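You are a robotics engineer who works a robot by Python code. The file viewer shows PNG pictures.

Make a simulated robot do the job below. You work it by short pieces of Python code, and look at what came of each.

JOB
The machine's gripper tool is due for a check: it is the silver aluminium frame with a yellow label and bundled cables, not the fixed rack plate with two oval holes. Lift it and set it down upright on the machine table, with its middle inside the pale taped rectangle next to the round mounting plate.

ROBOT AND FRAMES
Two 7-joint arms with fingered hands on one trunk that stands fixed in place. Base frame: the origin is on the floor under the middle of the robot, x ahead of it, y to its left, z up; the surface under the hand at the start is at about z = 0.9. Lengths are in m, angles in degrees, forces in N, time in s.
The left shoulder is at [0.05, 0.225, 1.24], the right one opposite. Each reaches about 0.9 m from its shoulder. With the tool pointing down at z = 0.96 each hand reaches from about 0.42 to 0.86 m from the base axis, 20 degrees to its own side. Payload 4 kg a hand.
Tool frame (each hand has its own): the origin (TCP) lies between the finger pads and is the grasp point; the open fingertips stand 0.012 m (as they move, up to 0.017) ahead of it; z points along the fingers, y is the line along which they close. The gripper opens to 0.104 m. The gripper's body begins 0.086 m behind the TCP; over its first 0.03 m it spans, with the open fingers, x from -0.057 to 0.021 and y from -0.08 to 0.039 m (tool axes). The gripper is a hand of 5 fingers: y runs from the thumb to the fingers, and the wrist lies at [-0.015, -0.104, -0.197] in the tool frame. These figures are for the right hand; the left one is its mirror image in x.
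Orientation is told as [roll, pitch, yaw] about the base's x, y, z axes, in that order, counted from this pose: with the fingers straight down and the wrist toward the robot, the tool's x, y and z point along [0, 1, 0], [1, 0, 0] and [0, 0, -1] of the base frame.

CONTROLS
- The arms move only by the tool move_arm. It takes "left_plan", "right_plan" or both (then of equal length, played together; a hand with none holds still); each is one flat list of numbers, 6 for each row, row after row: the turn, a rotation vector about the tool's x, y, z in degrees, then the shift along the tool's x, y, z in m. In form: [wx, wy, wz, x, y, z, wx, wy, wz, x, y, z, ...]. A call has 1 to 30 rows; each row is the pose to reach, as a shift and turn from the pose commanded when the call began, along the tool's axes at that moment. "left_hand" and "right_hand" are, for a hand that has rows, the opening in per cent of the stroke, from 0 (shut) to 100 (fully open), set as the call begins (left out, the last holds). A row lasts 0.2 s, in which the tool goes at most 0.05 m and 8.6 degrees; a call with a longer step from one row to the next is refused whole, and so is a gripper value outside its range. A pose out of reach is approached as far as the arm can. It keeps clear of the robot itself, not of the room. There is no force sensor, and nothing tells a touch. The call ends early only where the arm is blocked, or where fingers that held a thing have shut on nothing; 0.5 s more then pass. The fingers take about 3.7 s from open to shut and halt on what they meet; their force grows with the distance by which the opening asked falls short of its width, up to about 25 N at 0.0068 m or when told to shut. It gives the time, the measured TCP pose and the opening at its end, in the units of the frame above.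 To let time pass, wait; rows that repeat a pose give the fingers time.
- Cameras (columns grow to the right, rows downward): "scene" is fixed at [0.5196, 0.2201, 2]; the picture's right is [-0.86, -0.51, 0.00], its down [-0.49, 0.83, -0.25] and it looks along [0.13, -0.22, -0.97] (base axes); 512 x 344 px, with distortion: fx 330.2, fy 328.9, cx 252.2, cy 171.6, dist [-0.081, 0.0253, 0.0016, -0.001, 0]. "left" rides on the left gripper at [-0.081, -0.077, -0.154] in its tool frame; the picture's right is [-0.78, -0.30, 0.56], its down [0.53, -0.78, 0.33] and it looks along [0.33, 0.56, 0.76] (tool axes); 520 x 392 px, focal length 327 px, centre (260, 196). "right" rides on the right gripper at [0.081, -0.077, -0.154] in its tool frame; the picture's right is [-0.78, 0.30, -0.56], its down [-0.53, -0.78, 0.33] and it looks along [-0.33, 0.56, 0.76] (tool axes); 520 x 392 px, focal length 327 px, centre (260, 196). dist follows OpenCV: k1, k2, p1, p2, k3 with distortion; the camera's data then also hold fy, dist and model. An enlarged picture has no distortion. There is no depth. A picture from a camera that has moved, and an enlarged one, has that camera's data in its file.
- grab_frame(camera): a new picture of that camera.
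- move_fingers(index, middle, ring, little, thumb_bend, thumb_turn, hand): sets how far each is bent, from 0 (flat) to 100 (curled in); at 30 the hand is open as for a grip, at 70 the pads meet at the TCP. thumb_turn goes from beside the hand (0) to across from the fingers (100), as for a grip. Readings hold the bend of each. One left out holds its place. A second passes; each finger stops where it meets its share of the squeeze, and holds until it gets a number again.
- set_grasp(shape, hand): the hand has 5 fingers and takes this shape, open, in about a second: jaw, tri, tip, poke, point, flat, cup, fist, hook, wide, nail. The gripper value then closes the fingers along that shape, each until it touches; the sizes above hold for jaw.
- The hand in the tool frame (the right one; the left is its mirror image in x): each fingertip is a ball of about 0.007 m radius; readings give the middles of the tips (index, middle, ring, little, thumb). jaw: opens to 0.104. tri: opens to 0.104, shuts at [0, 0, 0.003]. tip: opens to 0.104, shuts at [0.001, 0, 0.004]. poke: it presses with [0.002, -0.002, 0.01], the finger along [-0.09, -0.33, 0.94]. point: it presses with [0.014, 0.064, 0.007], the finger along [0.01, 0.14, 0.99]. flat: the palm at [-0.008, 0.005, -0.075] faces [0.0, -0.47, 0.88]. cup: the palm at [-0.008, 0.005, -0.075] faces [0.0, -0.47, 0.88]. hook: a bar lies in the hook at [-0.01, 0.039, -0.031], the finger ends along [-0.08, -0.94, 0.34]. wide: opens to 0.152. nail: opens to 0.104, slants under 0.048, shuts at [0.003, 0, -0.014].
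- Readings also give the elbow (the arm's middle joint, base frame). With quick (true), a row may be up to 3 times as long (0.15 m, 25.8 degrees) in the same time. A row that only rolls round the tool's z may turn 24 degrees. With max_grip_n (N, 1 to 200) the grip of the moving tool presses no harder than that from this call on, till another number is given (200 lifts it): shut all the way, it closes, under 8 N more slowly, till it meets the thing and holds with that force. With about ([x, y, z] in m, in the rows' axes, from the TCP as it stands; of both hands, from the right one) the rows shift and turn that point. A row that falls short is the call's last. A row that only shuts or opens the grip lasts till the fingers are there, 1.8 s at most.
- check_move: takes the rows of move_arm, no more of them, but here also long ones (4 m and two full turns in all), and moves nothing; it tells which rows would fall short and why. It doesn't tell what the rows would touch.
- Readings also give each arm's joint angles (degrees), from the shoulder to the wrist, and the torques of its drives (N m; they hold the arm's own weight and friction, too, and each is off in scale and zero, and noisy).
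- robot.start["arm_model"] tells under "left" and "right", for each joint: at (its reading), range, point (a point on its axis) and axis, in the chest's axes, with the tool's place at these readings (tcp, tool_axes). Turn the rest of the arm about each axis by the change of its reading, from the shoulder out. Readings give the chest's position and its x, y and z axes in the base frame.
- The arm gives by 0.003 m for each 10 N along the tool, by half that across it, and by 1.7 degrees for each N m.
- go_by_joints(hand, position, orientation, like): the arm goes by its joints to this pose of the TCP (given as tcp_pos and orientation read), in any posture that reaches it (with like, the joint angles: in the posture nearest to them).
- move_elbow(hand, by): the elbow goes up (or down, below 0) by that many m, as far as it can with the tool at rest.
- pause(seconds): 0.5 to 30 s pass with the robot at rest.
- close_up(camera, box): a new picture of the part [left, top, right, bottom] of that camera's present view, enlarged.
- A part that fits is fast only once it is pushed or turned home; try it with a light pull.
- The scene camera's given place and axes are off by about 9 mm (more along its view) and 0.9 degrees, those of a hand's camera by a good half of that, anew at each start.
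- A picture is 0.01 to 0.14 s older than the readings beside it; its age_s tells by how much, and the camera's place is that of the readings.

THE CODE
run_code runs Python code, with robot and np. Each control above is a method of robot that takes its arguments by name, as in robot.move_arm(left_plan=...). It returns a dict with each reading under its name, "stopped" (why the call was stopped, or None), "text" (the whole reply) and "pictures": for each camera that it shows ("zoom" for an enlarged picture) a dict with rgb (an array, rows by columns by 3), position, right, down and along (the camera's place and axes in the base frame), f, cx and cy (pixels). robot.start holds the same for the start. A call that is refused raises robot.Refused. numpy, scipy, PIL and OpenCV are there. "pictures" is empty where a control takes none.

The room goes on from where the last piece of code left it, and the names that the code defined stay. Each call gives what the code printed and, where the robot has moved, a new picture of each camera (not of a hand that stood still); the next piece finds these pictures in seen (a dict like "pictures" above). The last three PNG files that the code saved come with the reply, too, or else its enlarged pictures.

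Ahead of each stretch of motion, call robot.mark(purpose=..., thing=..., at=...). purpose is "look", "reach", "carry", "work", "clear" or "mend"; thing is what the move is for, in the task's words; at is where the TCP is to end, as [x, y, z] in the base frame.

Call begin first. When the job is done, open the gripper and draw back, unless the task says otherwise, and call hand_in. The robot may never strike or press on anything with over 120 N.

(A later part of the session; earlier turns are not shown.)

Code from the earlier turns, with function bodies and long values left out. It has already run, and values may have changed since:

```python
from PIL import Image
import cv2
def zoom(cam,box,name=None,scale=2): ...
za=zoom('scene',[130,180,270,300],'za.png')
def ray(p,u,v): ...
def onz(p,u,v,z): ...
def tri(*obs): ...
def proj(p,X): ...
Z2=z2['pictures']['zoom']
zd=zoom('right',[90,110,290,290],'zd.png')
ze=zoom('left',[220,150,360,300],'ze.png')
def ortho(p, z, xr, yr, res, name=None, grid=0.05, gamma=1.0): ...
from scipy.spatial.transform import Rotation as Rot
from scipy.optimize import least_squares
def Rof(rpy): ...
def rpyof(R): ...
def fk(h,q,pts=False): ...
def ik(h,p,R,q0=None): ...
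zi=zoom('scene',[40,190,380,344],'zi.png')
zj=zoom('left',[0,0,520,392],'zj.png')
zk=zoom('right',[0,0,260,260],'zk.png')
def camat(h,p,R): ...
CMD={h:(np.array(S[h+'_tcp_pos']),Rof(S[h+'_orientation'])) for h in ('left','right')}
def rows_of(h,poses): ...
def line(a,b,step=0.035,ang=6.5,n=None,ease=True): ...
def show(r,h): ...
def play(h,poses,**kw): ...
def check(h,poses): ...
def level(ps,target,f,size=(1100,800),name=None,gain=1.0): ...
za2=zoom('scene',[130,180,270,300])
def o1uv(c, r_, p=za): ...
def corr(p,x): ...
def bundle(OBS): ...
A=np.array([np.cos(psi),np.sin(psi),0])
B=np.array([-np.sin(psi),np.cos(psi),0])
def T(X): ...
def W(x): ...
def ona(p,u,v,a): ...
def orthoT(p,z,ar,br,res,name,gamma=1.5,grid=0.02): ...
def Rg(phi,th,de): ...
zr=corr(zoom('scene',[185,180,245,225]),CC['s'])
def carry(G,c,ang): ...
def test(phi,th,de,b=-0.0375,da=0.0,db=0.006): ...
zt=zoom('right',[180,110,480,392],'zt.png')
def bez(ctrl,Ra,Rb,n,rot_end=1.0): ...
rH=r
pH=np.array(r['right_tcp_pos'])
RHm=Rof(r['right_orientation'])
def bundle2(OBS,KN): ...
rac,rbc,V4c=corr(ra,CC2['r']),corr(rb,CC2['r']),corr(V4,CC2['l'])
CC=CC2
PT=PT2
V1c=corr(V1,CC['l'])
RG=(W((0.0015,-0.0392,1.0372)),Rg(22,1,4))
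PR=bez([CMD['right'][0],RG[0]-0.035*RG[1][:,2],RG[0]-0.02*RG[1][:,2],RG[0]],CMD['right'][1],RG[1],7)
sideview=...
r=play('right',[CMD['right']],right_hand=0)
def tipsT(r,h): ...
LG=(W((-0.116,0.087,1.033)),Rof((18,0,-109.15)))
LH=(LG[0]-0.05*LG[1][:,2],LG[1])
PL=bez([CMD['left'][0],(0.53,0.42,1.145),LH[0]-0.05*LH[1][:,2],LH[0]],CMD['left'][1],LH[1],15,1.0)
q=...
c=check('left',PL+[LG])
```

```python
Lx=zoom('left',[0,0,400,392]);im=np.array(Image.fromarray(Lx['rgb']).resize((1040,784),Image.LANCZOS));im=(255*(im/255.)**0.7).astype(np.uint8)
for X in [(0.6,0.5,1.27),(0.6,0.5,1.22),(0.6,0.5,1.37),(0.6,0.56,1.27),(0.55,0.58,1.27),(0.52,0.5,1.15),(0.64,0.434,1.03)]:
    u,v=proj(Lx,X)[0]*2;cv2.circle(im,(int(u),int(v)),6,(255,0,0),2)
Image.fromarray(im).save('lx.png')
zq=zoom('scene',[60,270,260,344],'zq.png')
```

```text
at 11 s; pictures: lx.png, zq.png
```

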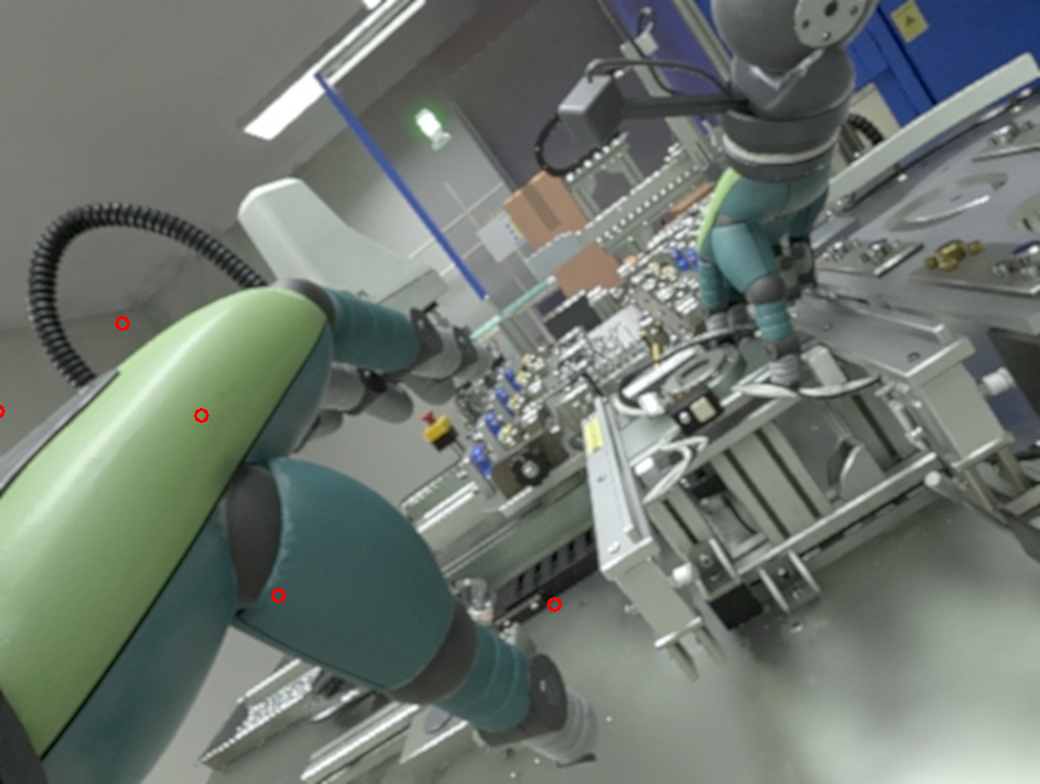

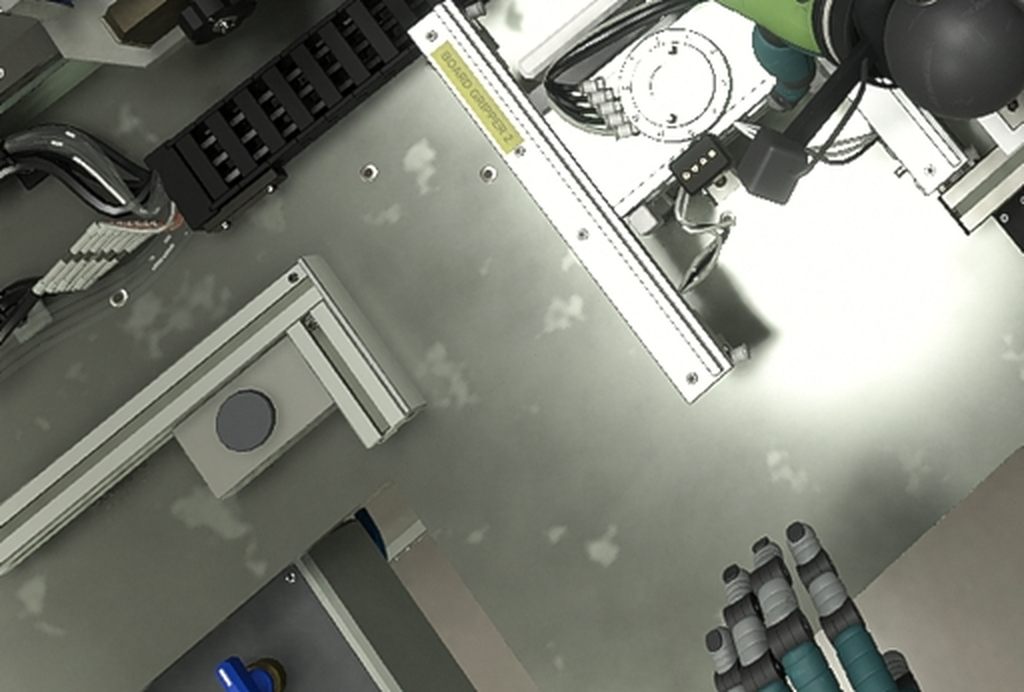

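```python
robot.mark(purpose='reach',thing='gripper tool (its rail with the yellow label)',at=[float(x) for x in LG[0]])
robot.set_grasp(shape='tri',hand='left')
r=play('left',PL,left_hand=55);rL=r
print(T(r['left_tcp_pos']),T(LH[0]));print(tipsT(r,'left'))
lc=zoom('left',[110,100,400,392],'lc.png');lcc=corr(lc,CC['l'])
for n in ('s_f4','s_f3','s_f2','c1','cube2'): print(n,proj(lcc,PT[n])*2)
sc=zoom('scene',[165,250,245,320],'sc.png')
print(proj(lcc,W(tipsT(r,'left')))*2)
```

```text
t 15.7 stopped None
  tcp_pos [0.6073, 0.3825, 1.0823]
  orientation [18.1, -0.2, -109.2]
  grip_width 0.0561
  bend [48.0, 48.0, 95.0, 96.0, 49.0, 100.0]
  fingertips [[-0.0094, 0.0345, 0.0042], [0.0085, 0.0356, 0.0037], [0.0252, -0.007, -0.0544], [0.0363, -0.0086, -0.0611], [0.0005, -0.0367, 0.0033]]
  joint angles [104.7, 53.6, -111.4, 58.6, 143.1, -83.5, -116.0]
  joint torques [18.09, -3.05, 8.72, -1.54, 0.49, 0.05, 0.01]
  elbow [0.2667, 0.4974, 1.2855]
[-0.1302  0.0867  1.0823] [-0.1315  0.087   1.0806]
[[-0.1379  0.0522  1.0755]
 [-0.121   0.0511  1.0815]
 [-0.1231  0.0939  1.1418]
 [-0.1147  0.0956  1.1516]
 [-0.1287  0.1234  1.0792]]
s_f4 [[640.7011 453.7862]]
s_f3 [[433.879  611.7183]]
s_f2 [[345.3543 678.0474]]
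c1 [[354.1877 393.8257]]
cube2 [[445.9026 498.1882]]
[[509.1799 287.7507]
 [451.8348 320.7043]
 [239.7206 470.2399]
 [168.2316 501.0555]
 [567.7007 592.1132]]
at 16 s; pictures: scene, left, lc.png, sc.png
```

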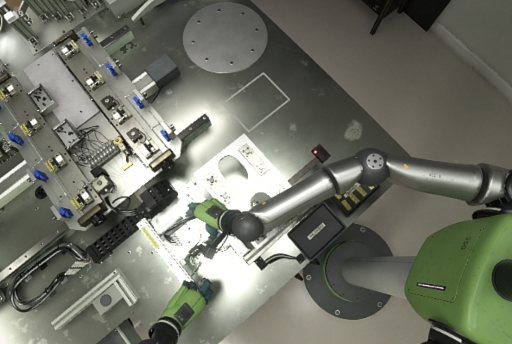

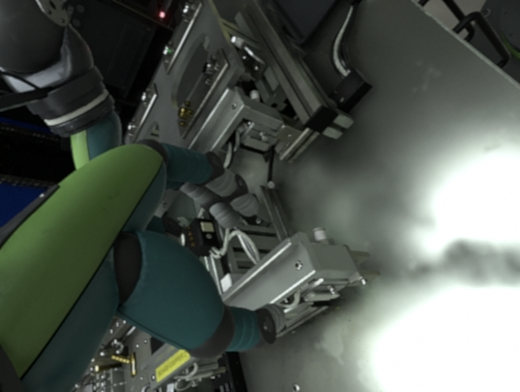

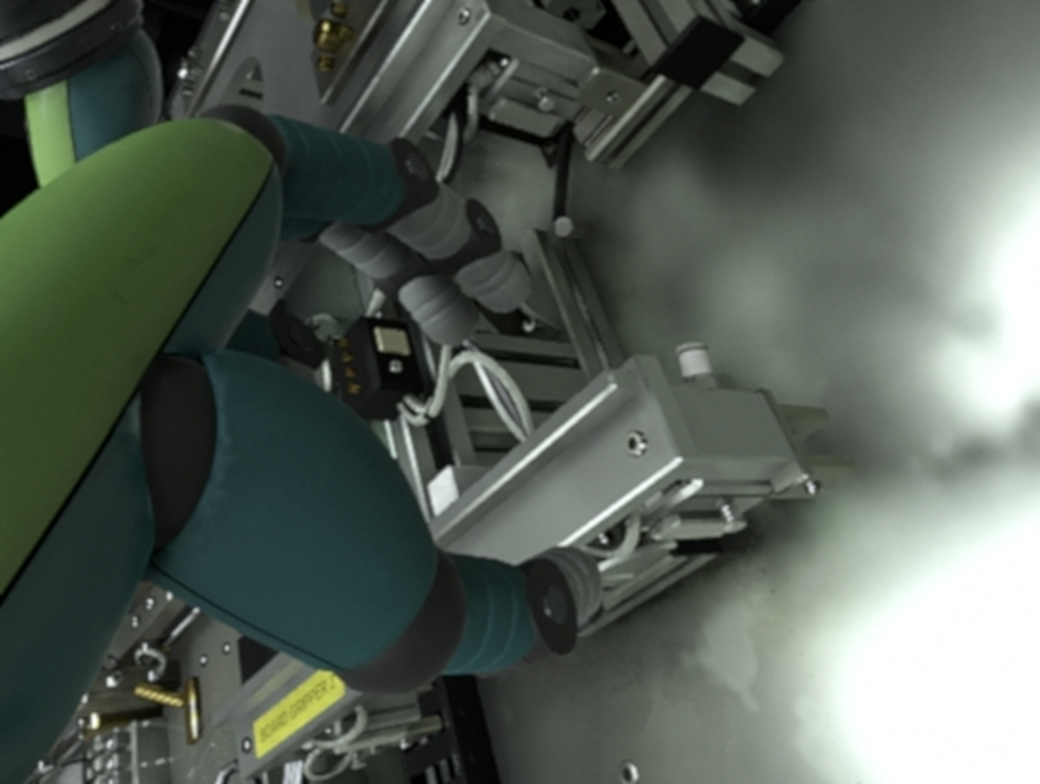

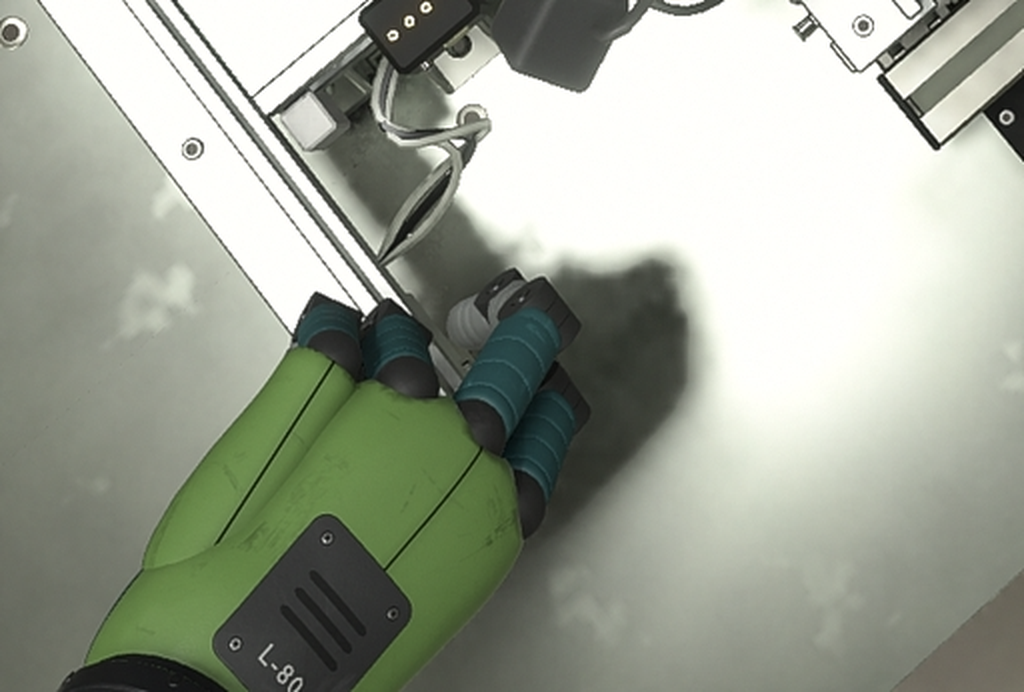

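```python
from scipy.interpolate import PchipInterpolator
print('profile corner',T(tri((corr(za2,CC['s']),*o1uv(583,950)),(corr(ze,CC['l']),578/2,635/2),(V1c,812,591))[0]))
print('fitting',ona(V1c,979,394,-0.128),T(onz(corr(zr,-CC['s']*0),*proj(zr,np.array([0.7025,0.2628,0])+0.112*A-0.1085*B+[0,0,1.04])[0],1.004)))
zdc=corr(zd,CC['r']);Z2c=corr(Z2,CC['s'])
TAPE=np.array([onz(zdc,c[0]/2,c[1]/2,0.9005) for c in [(472,113),(782,478),(553,727),(171,304)]]);print(TAPE,TAPE.mean(0))
TAPEs=np.array([onz(Z2c,*c,0.9005) for c in [(184,240),(275,170),(334.5,233),(241,306.5)]]);print(TAPEs,TAPEs.mean(0))
C0=W((-0.005,0,1.04));LG=(W((-0.116,0.087,1.034)),Rof((18,0,-109.15)))
CT=np.array([0.769,-0.256,0.986]);ANG=15
Rz=Rot.from_euler('z',ANG,degrees=True).as_matrix()
for a_,b_ in [(0.129,0.103),(0.129,-0.102),(0.12,-0.115),(-0.139,0.103),(-0.139,-0.102)]:
    X=CT+Rz@(W((a_,b_,1.04))-C0);print('corner',X,T(X),'to round plate',np.hypot(X[0]-1.023,X[1]+0.441)-0.167)
def carry_path(keys,n):
    K=np.array([np.r_[c,a_] for c,a_ in keys]);s=np.r_[0,np.cumsum(np.linalg.norm(np.diff(K[:,:3],axis=0),axis=1))]
    f=PchipInterpolator(s/s[-1],K);ts=np.arange(1,n+1)/n;ts=0.3*ts+0.7*(3*ts**2-2*ts**3)
    return [(k[:3],k[3]) for k in f(ts)]
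UP=[(C0+[0,0,z]+db*B,0) for z,db in [(0.003,0),(0.008,0),(0.014,0.001),(0.019,0.002)]]
KEYS=[UP[-1],(C0+0.005*B+[0,0,0.05],0),(C0+0.005*B-0.012*A+[0,0,0.105],0.5),(C0-0.02*B-0.02*A+[0,0,0.142],2),((0.69,0.12,1.19),5),((0.73,-0.05,1.19),11),((0.762,-0.215,1.185),14.5),((0.769,-0.256,1.135),ANG),((0.769,-0.256,1.09),ANG)]
CP=carry_path(KEYS,25)
allp=[(C0,0)]+UP+CP
print(robot.check_move(left_plan=rows_of('left',[carry(LG,*k) for k in allp]),right_plan=rows_of('right',[carry(RG,*k) for k in allp]))['text'])
allp=[(C0,0)]+UP[-1:]+CP+[(CT+[0,0,0.05],ANG),(CT,ANG)]
print(robot.check_move(left_plan=rows_of('left',[carry(LG,*k) for k in allp]),right_plan=rows_of('right',[carry(RG,*k) for k in allp]))['text'])
```

```text
profile corner [-0.1426 -0.0718  0.9588]
fitting [-0.128  -0.1129  1.0064] [ 0.1211 -0.1039  1.004 ]
[[ 0.8911 -0.1927  0.9005]
 [ 0.825  -0.3812  0.9005]
 [ 0.6837 -0.3314  0.9005]
 [ 0.7502 -0.1428  0.9005]] [ 0.7875 -0.262   0.9005]
[[ 0.8882 -0.1962  0.9005]
 [ 0.8241 -0.3829  0.9005]
 [ 0.6822 -0.3321  0.9005]
 [ 0.7488 -0.1438  0.9005]] [ 0.7858 -0.2637  0.9005]
corner [ 0.9101 -0.163   0.986 ] [ 0.3348 -0.3292  0.986 ] to round plate 0.13307996743722647
corner [ 0.8953 -0.3674  0.986 ] [ 0.3878 -0.5272  0.986 ] to round plate -0.019594937229397036
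corner [ 0.8853 -0.3797  0.986 ] [ 0.3825 -0.5421  0.986 ] to round plate -0.016335542449680912
corner [ 0.6428 -0.1436  0.986 ] [ 0.0759 -0.3986  0.986 ] to round plate 0.3157121445191846
corner [ 0.628 -0.348  0.986] [ 0.129  -0.5966  0.986 ] to round plate 0.23882173443470064
every row is in reach
left fingertips at the last pose, as now bent (base frame): [[0.655, -0.195, 1.078], [0.671, -0.196, 1.083], [0.672, -0.154, 1.145], [0.68, -0.154, 1.155], [0.668, -0.125, 1.082]]
right fingertips at the last pose, as now bent (base frame): [[0.814, -0.287, 1.087], [0.812, -0.303, 1.081], [0.767, -0.343, 1.139], [0.766, -0.356, 1.138], [0.73, -0.294, 1.084]]
every row is in reach
left fingertips at the last pose, as now bent (base frame): [[0.655, -0.195, 0.974], [0.671, -0.196, 0.979], [0.672, -0.154, 1.041], [0.68, -0.154, 1.051], [0.668, -0.125, 0.978]]
right fingertips at the last pose, as now bent (base frame): [[0.814, -0.287, 0.983], [0.812, -0.303, 0.977], [0.767, -0.344, 1.035], [0.766, -0.356, 1.034], [0.73, -0.294, 0.98]]
at 16 s; pictures: scene
```

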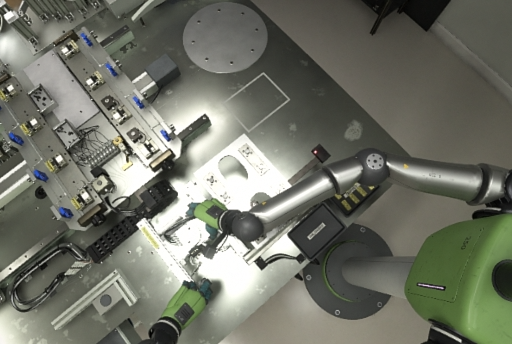

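```python
zkc=corr(zk,CC['r']);ztc=corr(zt,CC['r'])
zp=corr(zoom('scene',[195,45,300,135],'zp.png'),CC['s'])
for a_,b_ in [((147,140),(822,58)),((203,149),(820,227)),((250,120),(938,394))]:
    print('screw',tri((Z2c,*a_),(zdc,b_[0]/2,b_[1]/2)))
for z in (0.9,0.906,0.912):
    pl=np.array([onz(zdc,u/2,v/2,z) for u,v in [(760,0),(733,80),(729,150),(742,240),(780,330),(840,410),(920,475),(1000,510)]]+[onz(zkc,u/2,v/2,z) for u,v in [(830,286),(920,315)]])
    f_=least_squares(lambda x:np.hypot(pl[:,0]-x[0],pl[:,1]-x[1])-x[2],[1,-.44,.16]);print(z,'round plate',f_.x,T([*f_.x[:2],0]),abs(f_.fun).max())
    if z==0.9: PC=f_.x
orthoT(zdc,0.9,(0.12,0.42),(-0.64,-0.28),0.00035,'t1.png',1.0)
orthoT(zp,0.9,(0.12,0.42),(-0.64,-0.28),0.00035,'t2.png',1.0)
print('leg toes',T(tri((lcc,828/2,410/2),(V1c,208,611))[0]),T(tri((lcc,853/2,468/2),(V1c,133,614))[0]))
```

```text
screw (array([ 1.0366, -0.3182,  0.9073]), [0.0004, 0.0004])
screw (array([ 0.9455, -0.3506,  0.9091]), [0.0004, 0.0004])
screw (array([ 0.906 , -0.4385,  0.9084]), [0.0009, 0.0009])
0.9 round plate [ 1.0346 -0.4455  0.168 ] [ 0.5451 -0.5552  0.    ] 0.002872265456947354
0.906 round plate [ 1.0284 -0.4421  0.1659] [ 0.5381 -0.554   0.    ] 0.0028372357541515125
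0.912 round plate [ 1.0222 -0.4386  0.1639] [ 0.5311 -0.5528  0.    ] 0.002802206053879902
leg toes [-0.1382  0.0805  0.9585] [-0.1358  0.0991  0.9572]
at 16 s; pictures: zp.png, t1.png, t2.png
```

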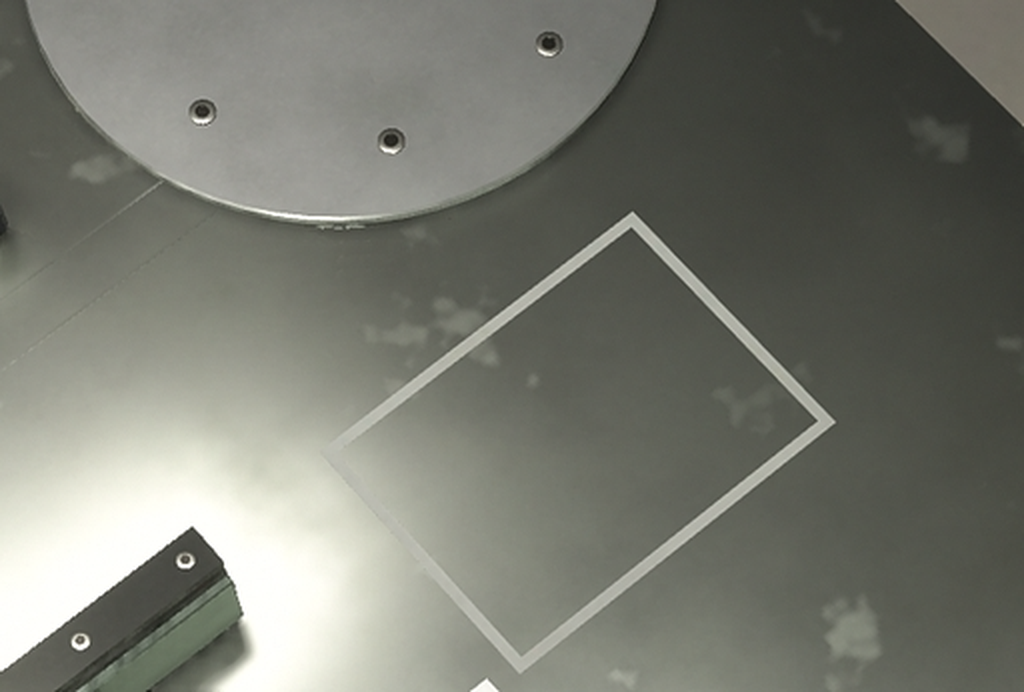

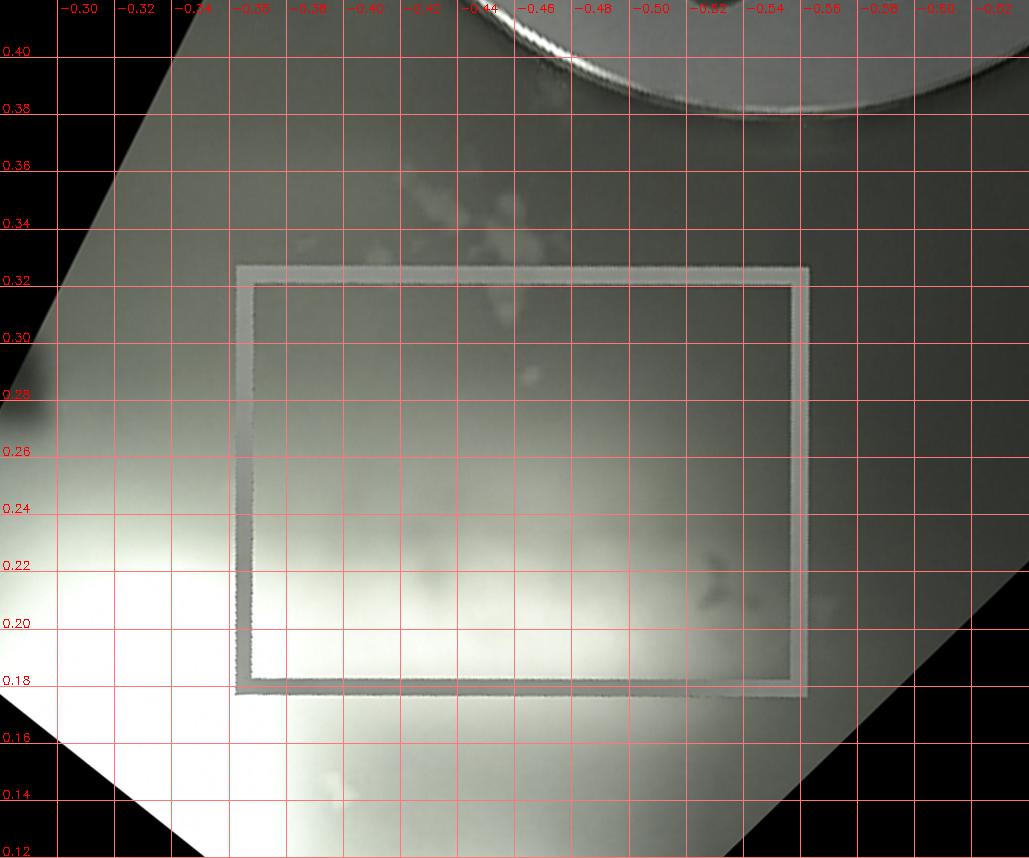

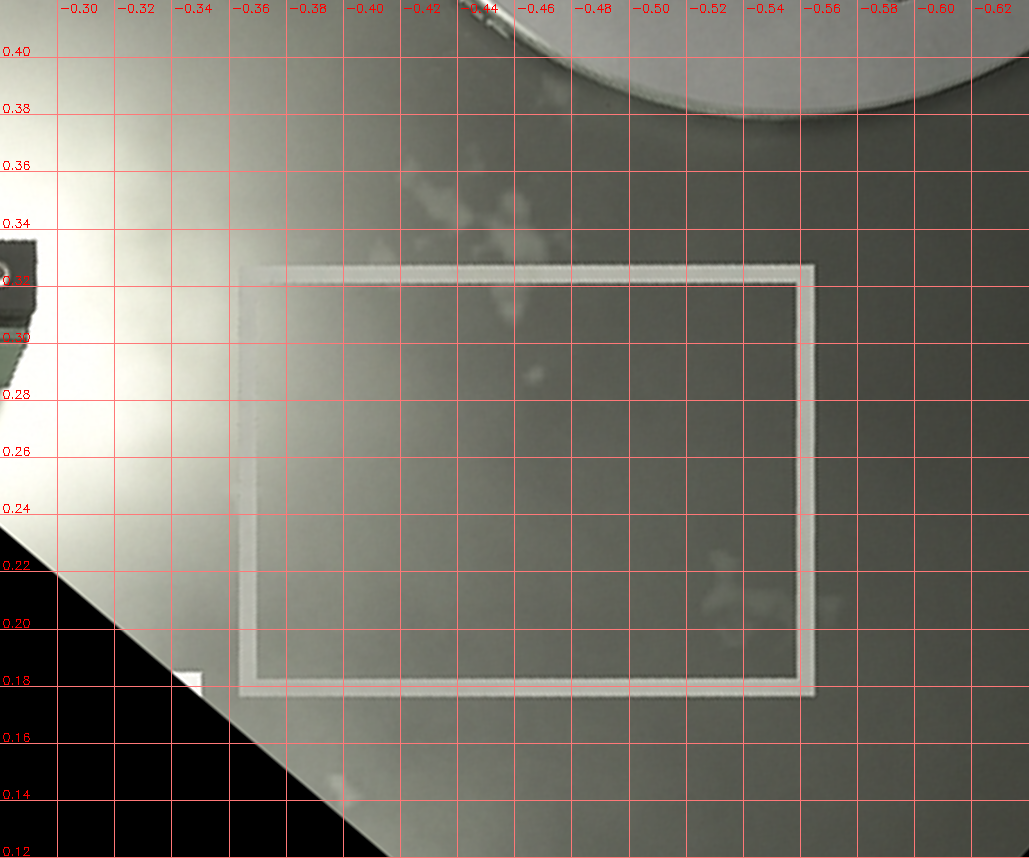

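```python
CT=W((0.223,-0.462,0.984));ANG=10;print(CT)
def keys(): return [UP[-1],(C0+0.005*B+[0,0,0.05],0),(C0+0.005*B-0.012*A+[0,0,0.105],0.5),(C0-0.02*B-0.02*A+[0,0,0.142],1.5),((0.688,0.12,1.19),4),((0.722,-0.05,1.19),8),((CT[0]-0.006,CT[1]+0.04,1.185),ANG),((CT[0],CT[1],1.135),ANG),((CT[0],CT[1],1.09),ANG)]
CP=carry_path(keys(),25)
allp=[(C0,0)]+UP[-1:]+CP+[(CT+[0,0,0.05],ANG),(CT,ANG)]
t=robot.check_move(left_plan=rows_of('left',[carry(LG,*k) for k in allp]),right_plan=rows_of('right',[carry(RG,*k) for k in allp]))['text'];print(t)
if t.startswith('every'):
    robot.mark(purpose='reach',thing='gripper tool (its rail with the yellow label)',at=[float(x) for x in LG[0]])
    r=play('left',line(CMD['left'],LG,n=6));print(T(r['left_tcp_pos']));print(tipsT(r,'left'))
    if r['stopped'] is None and np.linalg.norm(np.array(r['left_tcp_pos'])-LG[0])<0.0025:
        r=play('left',[CMD['left']],left_hand=0);print(tipsT(r,'left'))
    ld=zoom('left',[130,130,390,392],'ld.png')
    ra4=zoom('right',[110,110,390,390],'ra.png')
```

```text
[ 0.7609 -0.2517  0.984 ]
every row is in reach
left fingertips at the last pose, as now bent (base frame): [[0.652, -0.181, 0.972], [0.668, -0.184, 0.977], [0.673, -0.142, 1.039], [0.681, -0.142, 1.049], [0.672, -0.112, 0.976]]
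right fingertips at the last pose, as now bent (base frame): [[0.803, -0.287, 0.981], [0.8, -0.302, 0.975], [0.751, -0.339, 1.033], [0.749, -0.351, 1.033], [0.719, -0.286, 0.978]]
t 17.3 stopped None
  tcp_pos [0.6215, 0.3789, 1.0336]
  orientation [17.9, -0.3, -109.2]
  grip_width 0.0561
  bend [48.0, 48.0, 95.0, 96.0, 49.0, 100.0]
  fingertips [[-0.0094, 0.0345, 0.0042], [0.0085, 0.0356, 0.0037], [0.0252, -0.007, -0.0544], [0.0363, -0.0086, -0.0611], [0.0005, -0.0367, 0.0033]]
  joint angles [98.0, 50.9, -109.5, 54.4, 143.1, -81.1, -119.6]
  joint torques [19.09, -1.82, 8.63, -1.09, 0.52, 0.1, 0.0]
  elbow [0.2825, 0.4847, 1.2665]
[-0.1156  0.088   1.0336]
[[-0.1233  0.0535  1.0269]
 [-0.1064  0.0524  1.0329]
 [-0.1083  0.0953  1.0931]
 [-0.0998  0.097   1.1029]
 [-0.1141  0.1247  1.0304]]
t 20.4 stopped None
  tcp_pos [0.621, 0.3784, 1.0333]
  orientation [17.9, -0.2, -109.2]
  grip_width 0.0249
  bend [59.0, 58.0, 100.0, 100.0, 63.0, 100.0]
  fingertips [[-0.0094, 0.0212, 0.0036], [0.0073, 0.0228, 0.0027], [0.0251, -0.0062, -0.0632], [0.0369, -0.006, -0.0693], [-0.0009, -0.0158, 0.0035]]
  joint angles [98.1, 51.1, -109.6, 54.9, 142.9, -80.8, -119.5]
  joint torques [21.45, -1.52, 10.57, -1.28, 0.93, 0.11, -0.01]
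  elbow [0.283, 0.4846, 1.2652]
[[-0.1238  0.0662  1.0271]
 [-0.1082  0.0646  1.0331]
 [-0.1114  0.0938  1.1011]
 [-0.1021  0.0936  1.1106]
 [-0.1157  0.1032  1.0296]]
at 20 s; pictures: scene, left, ld.png, ra.png
```

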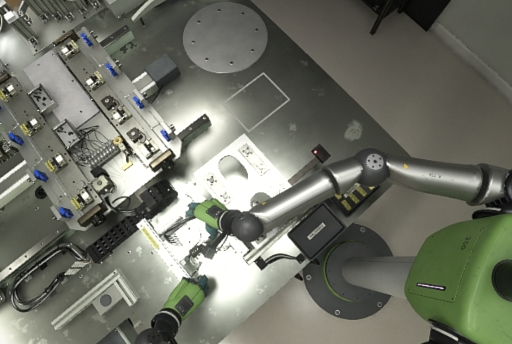

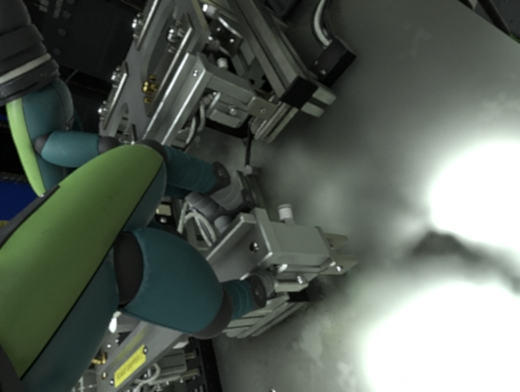

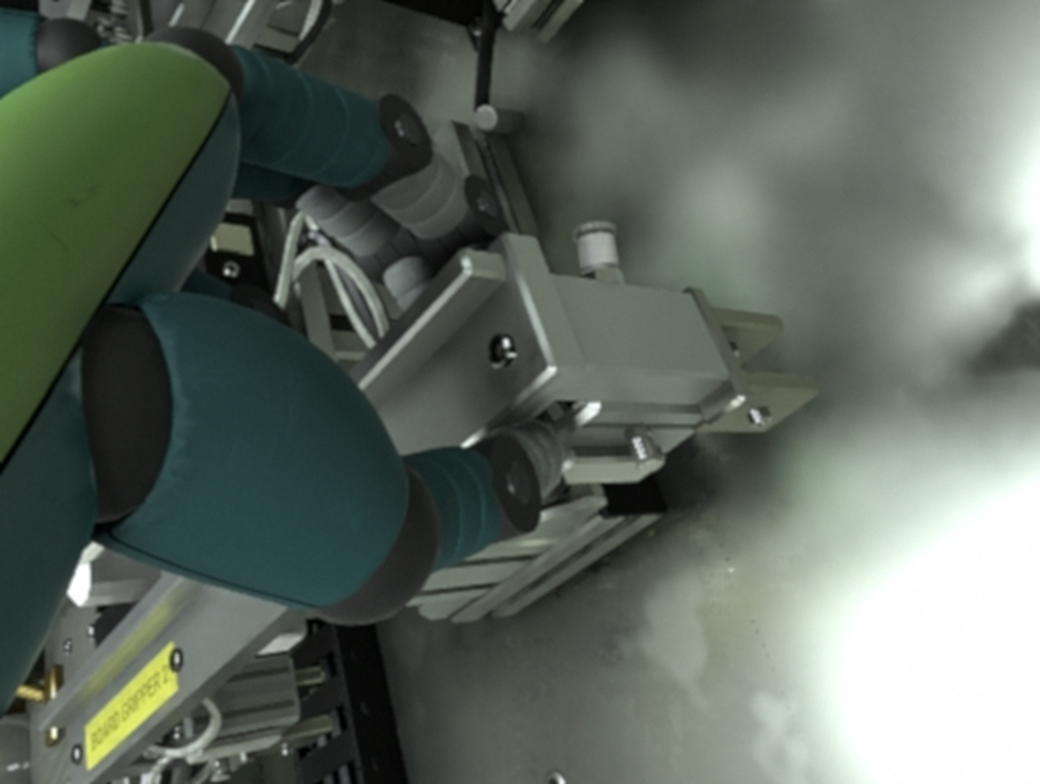

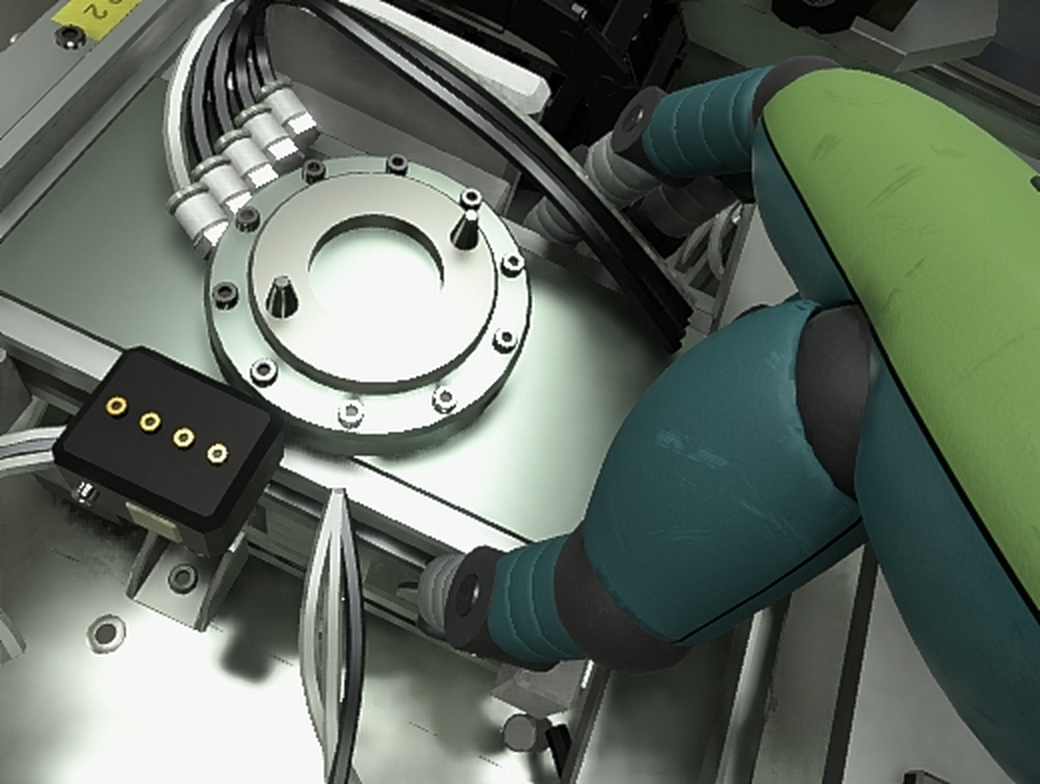

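```python
def both(path,**kw):
    pl_=[carry(LG,*k) for k in path];pr_=[carry(RG,*k) for k in path]
    r=robot.move_arm(left_plan=rows_of('left',pl_),right_plan=rows_of('right',pr_),**kw)
    if r['stopped'] is None: CMD['left']=pl_[-1];CMD['right']=pr_[-1]
    else:
        print(r['text'])
        for h in CMD: CMD[h]=(np.array(r[h+'_tcp_pos']),Rof(r[h+'_orientation']))
    for h,p in (('left',pl_[-1]),('right',pr_[-1])):
        show(r,h);print('  err',np.array(r[h+'_tcp_pos'])-p[0],np.degrees(Rot.from_matrix(Rof(r[h+'_orientation'])@p[1].T).as_rotvec()))
    return r
robot.mark(purpose='carry',thing='gripper tool',at=[float(x) for x in carry(RG,CT,ANG)[0]])
r=both(UP)
le=zoom('left',[130,0,390,200],'le.png')
ld2=zoom('left',[130,130,390,392],'ld.png')
ra5=zoom('right',[110,110,390,390],'ra.png')
```

```text
t 21.7 stopped None
  tcp_pos [0.6223, 0.3811, 1.0531]
  orientation [18.0, -0.1, -109.2]
  grip_width 0.0252
  bend [59.0, 58.0, 100.0, 100.0, 63.0, 100.0]
  fingertips [[-0.0094, 0.0212, 0.0036], [0.0073, 0.0228, 0.0027], [0.0258, -0.0037, -0.0665], [0.037, -0.0057, -0.0714], [-0.0009, -0.0158, 0.0035]]
  joint angles [99.7, 51.2, -108.6, 54.6, 142.2, -82.7, -118.1]
  joint torques [20.92, -2.61, 11.14, -1.67, 1.09, -0.1, -0.04]
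  elbow [0.2834, 0.4878, 1.2731]
  err [0.0008 0.0011 0.0001] [-0.0945  0.0328 -0.05  ]
t 21.7 stopped None
  tcp_pos [0.6916, 0.2234, 1.055]
  orientation [21.9, -0.7, -14.9]
  grip_width 0.0639
  bend [44.0, 46.0, 100.0, 100.0, 47.0, 99.0]
  fingertips [[0.009, 0.0406, 0.0042], [-0.0095, 0.0379, 0.0037], [-0.0253, -0.0051, -0.0667], [-0.0366, -0.0056, -0.0702], [-0.0002, -0.0422, 0.003]]
  joint angles [87.7, -16.0, -87.0, 43.5, 51.4, -64.0, 89.7]
  joint torques [23.98, -1.82, 6.48, 0.82, -1.82, 1.15, 0.19]
  elbow [0.384, -0.108, 1.2295]
  err [ 0.0005  0.0012 -0.0012] [-0.0188  0.3157  0.2485]
at 22 s; pictures: scene, right, left, le.png, ld.png, ra.png
```

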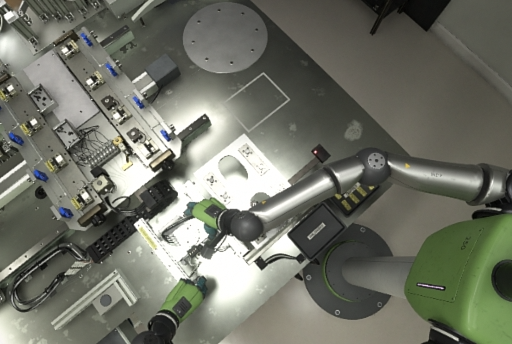

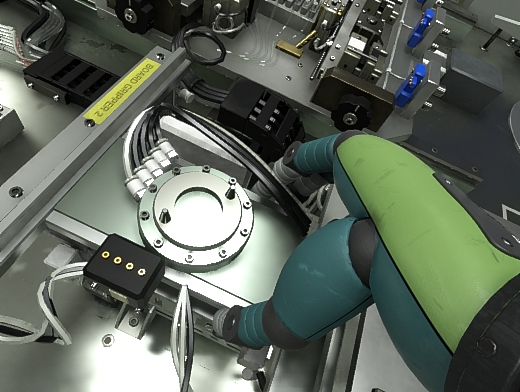

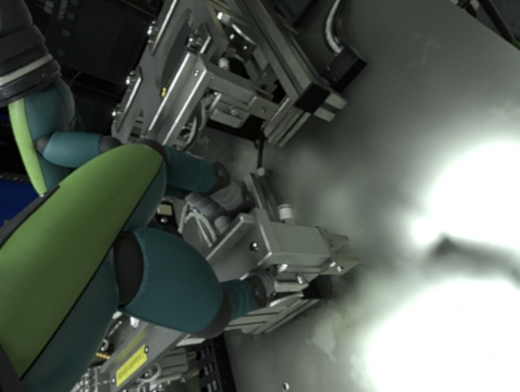

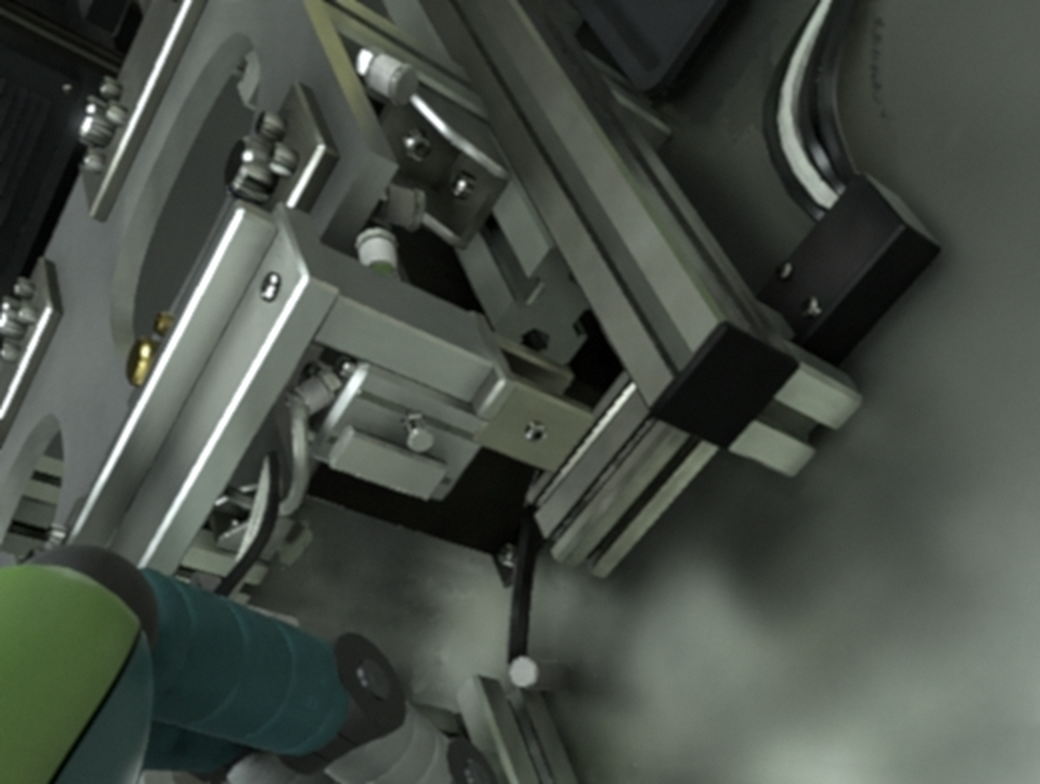

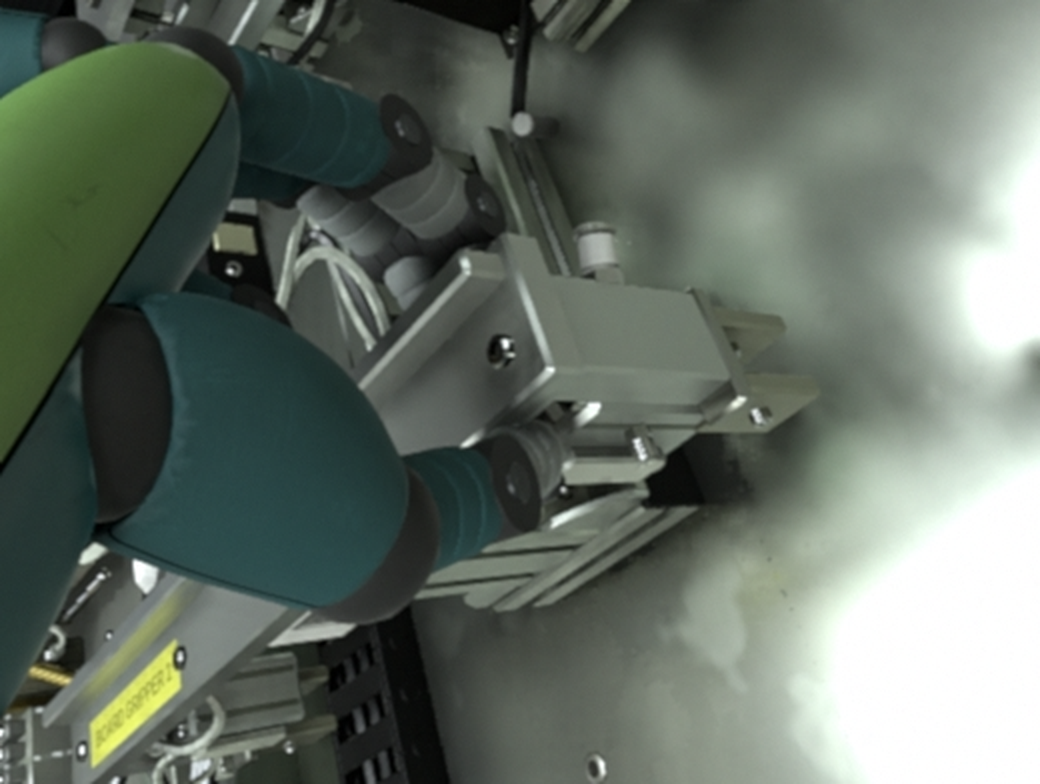

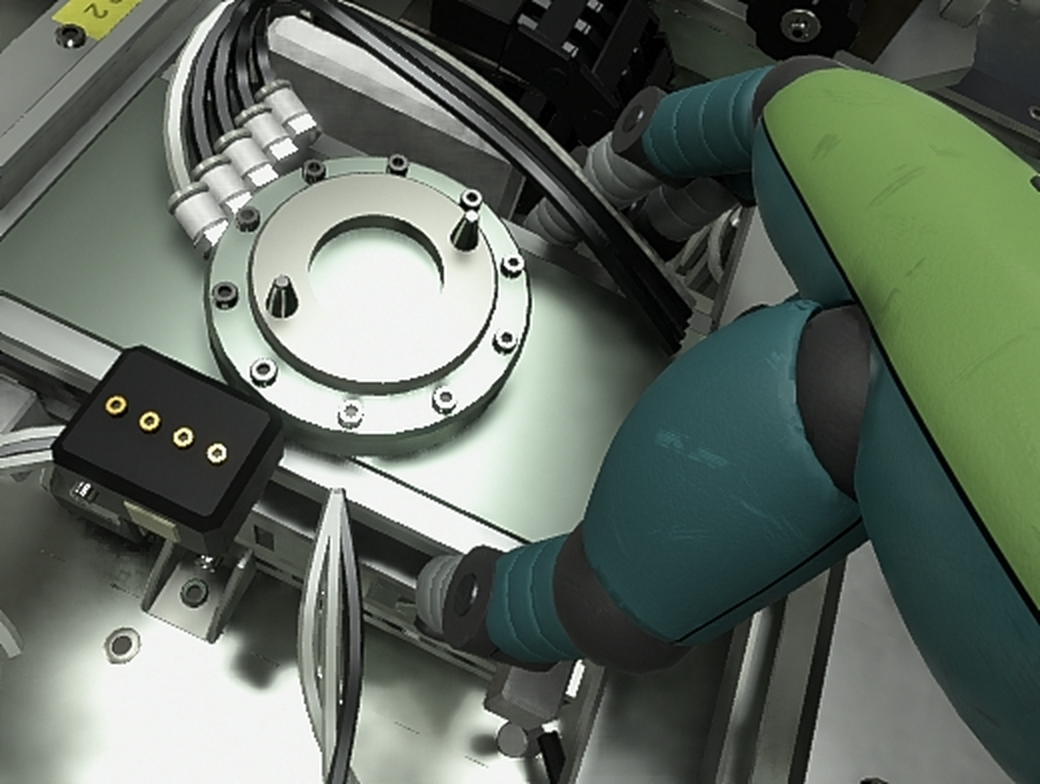

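```python
K_=keys();K_[-1]=((CT[0],CT[1],1.10),ANG)
CP=carry_path(K_,30)
for k in CP[:14]: print(T(k[0])-T(C0),round(k[1],1))
t=robot.check_move(left_plan=rows_of('left',[carry(LG,*k) for k in CP]),right_plan=rows_of('right',[carry(RG,*k) for k in CP]))['text'];print(t)
if t.startswith('every'):
    r=both(CP)
    ld3=zoom('left',[130,130,390,392],'ld.png')
    ra6=zoom('right',[110,110,390,390],'ra.png')
    sd=zoom('scene',[160,10,360,200],'sd.png')
```

```text
[0.0003 0.003  0.0276] 0.0
[0.0003 0.0041 0.0392] 0.0
[-0.0002  0.0053  0.0535] 0.0
[-0.0027  0.006   0.0706] 0.1
[-0.0077  0.0059  0.0899] 0.3
[-0.0134  0.004   0.1101] 0.6
[-0.0199 -0.0091  0.1335] 1.1
[-0.018  -0.0255  0.1432] 1.7
[-0.0089 -0.0459  0.146 ] 2.2
[ 0.0041 -0.072   0.1481] 2.7
[ 0.0193 -0.1012  0.1495] 3.3
[ 0.0347 -0.1302  0.15  ] 3.9
[ 0.0494 -0.1572  0.15  ] 4.6
[ 0.0649 -0.1843  0.15  ] 5.4
every row is in reach
left fingertips at the last pose, as now bent (base frame): [[0.654, -0.167, 1.088], [0.67, -0.172, 1.094], [0.669, -0.144, 1.165], [0.679, -0.144, 1.174], [0.668, -0.132, 1.092]]
right fingertips at the last pose, as now bent (base frame): [[0.803, -0.285, 1.098], [0.799, -0.303, 1.091], [0.752, -0.339, 1.149], [0.75, -0.351, 1.149], [0.719, -0.287, 1.094]]
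t 28.2 stopped None
  tcp_pos [0.6656, -0.1478, 1.0947]
  orientation [18.0, 0.3, -99.2]
  grip_width 0.022
  bend [64.0, 62.0, 100.0, 100.0, 64.0, 100.0]
  fingertips [[-0.0074, 0.016, 0.0016], [0.0094, 0.0187, 0.0025], [0.0258, -0.0037, -0.0665], [0.037, -0.0057, -0.0714], [0.0, -0.0097, -0.0002]]
  joint angles [97.4, -2.2, -96.7, 45.5, 122.7, -55.9, -64.9]
  joint torques [26.2, -0.66, 12.33, -1.59, 0.9, 1.28, -0.11]
  elbow [0.3968, 0.1921, 1.2836]
  err [0.0004 0.0004 0.0007] [ 0.2962 -0.0478 -0.05  ]
t 28.2 stopped None
  tcp_pos [0.7619, -0.2917, 1.0962]
  orientation [21.7, -0.5, -5.1]
  grip_width 0.0638
  bend [44.0, 46.0, 100.0, 100.0, 47.0, 99.0]
  fingertips [[0.0079, 0.0405, 0.004], [-0.0101, 0.0392, 0.0037], [-0.0253, -0.0051, -0.0667], [-0.0366, -0.0056, -0.0702], [-0.0002, -0.0422, 0.003]]
  joint angles [85.4, 40.5, -73.4, 57.3, 83.9, -57.0, 26.9]
  joint torques [23.82, -1.21, 10.23, 3.59, 0.47, 1.85, 0.25]
  elbow [0.3285, -0.439, 1.2232]
  err [ 0.0008 -0.0002 -0.001 ] [-0.2541  0.5248  0.0461]
at 28 s; pictures: scene, right, left, ld.png, ra.png, sd.png
```

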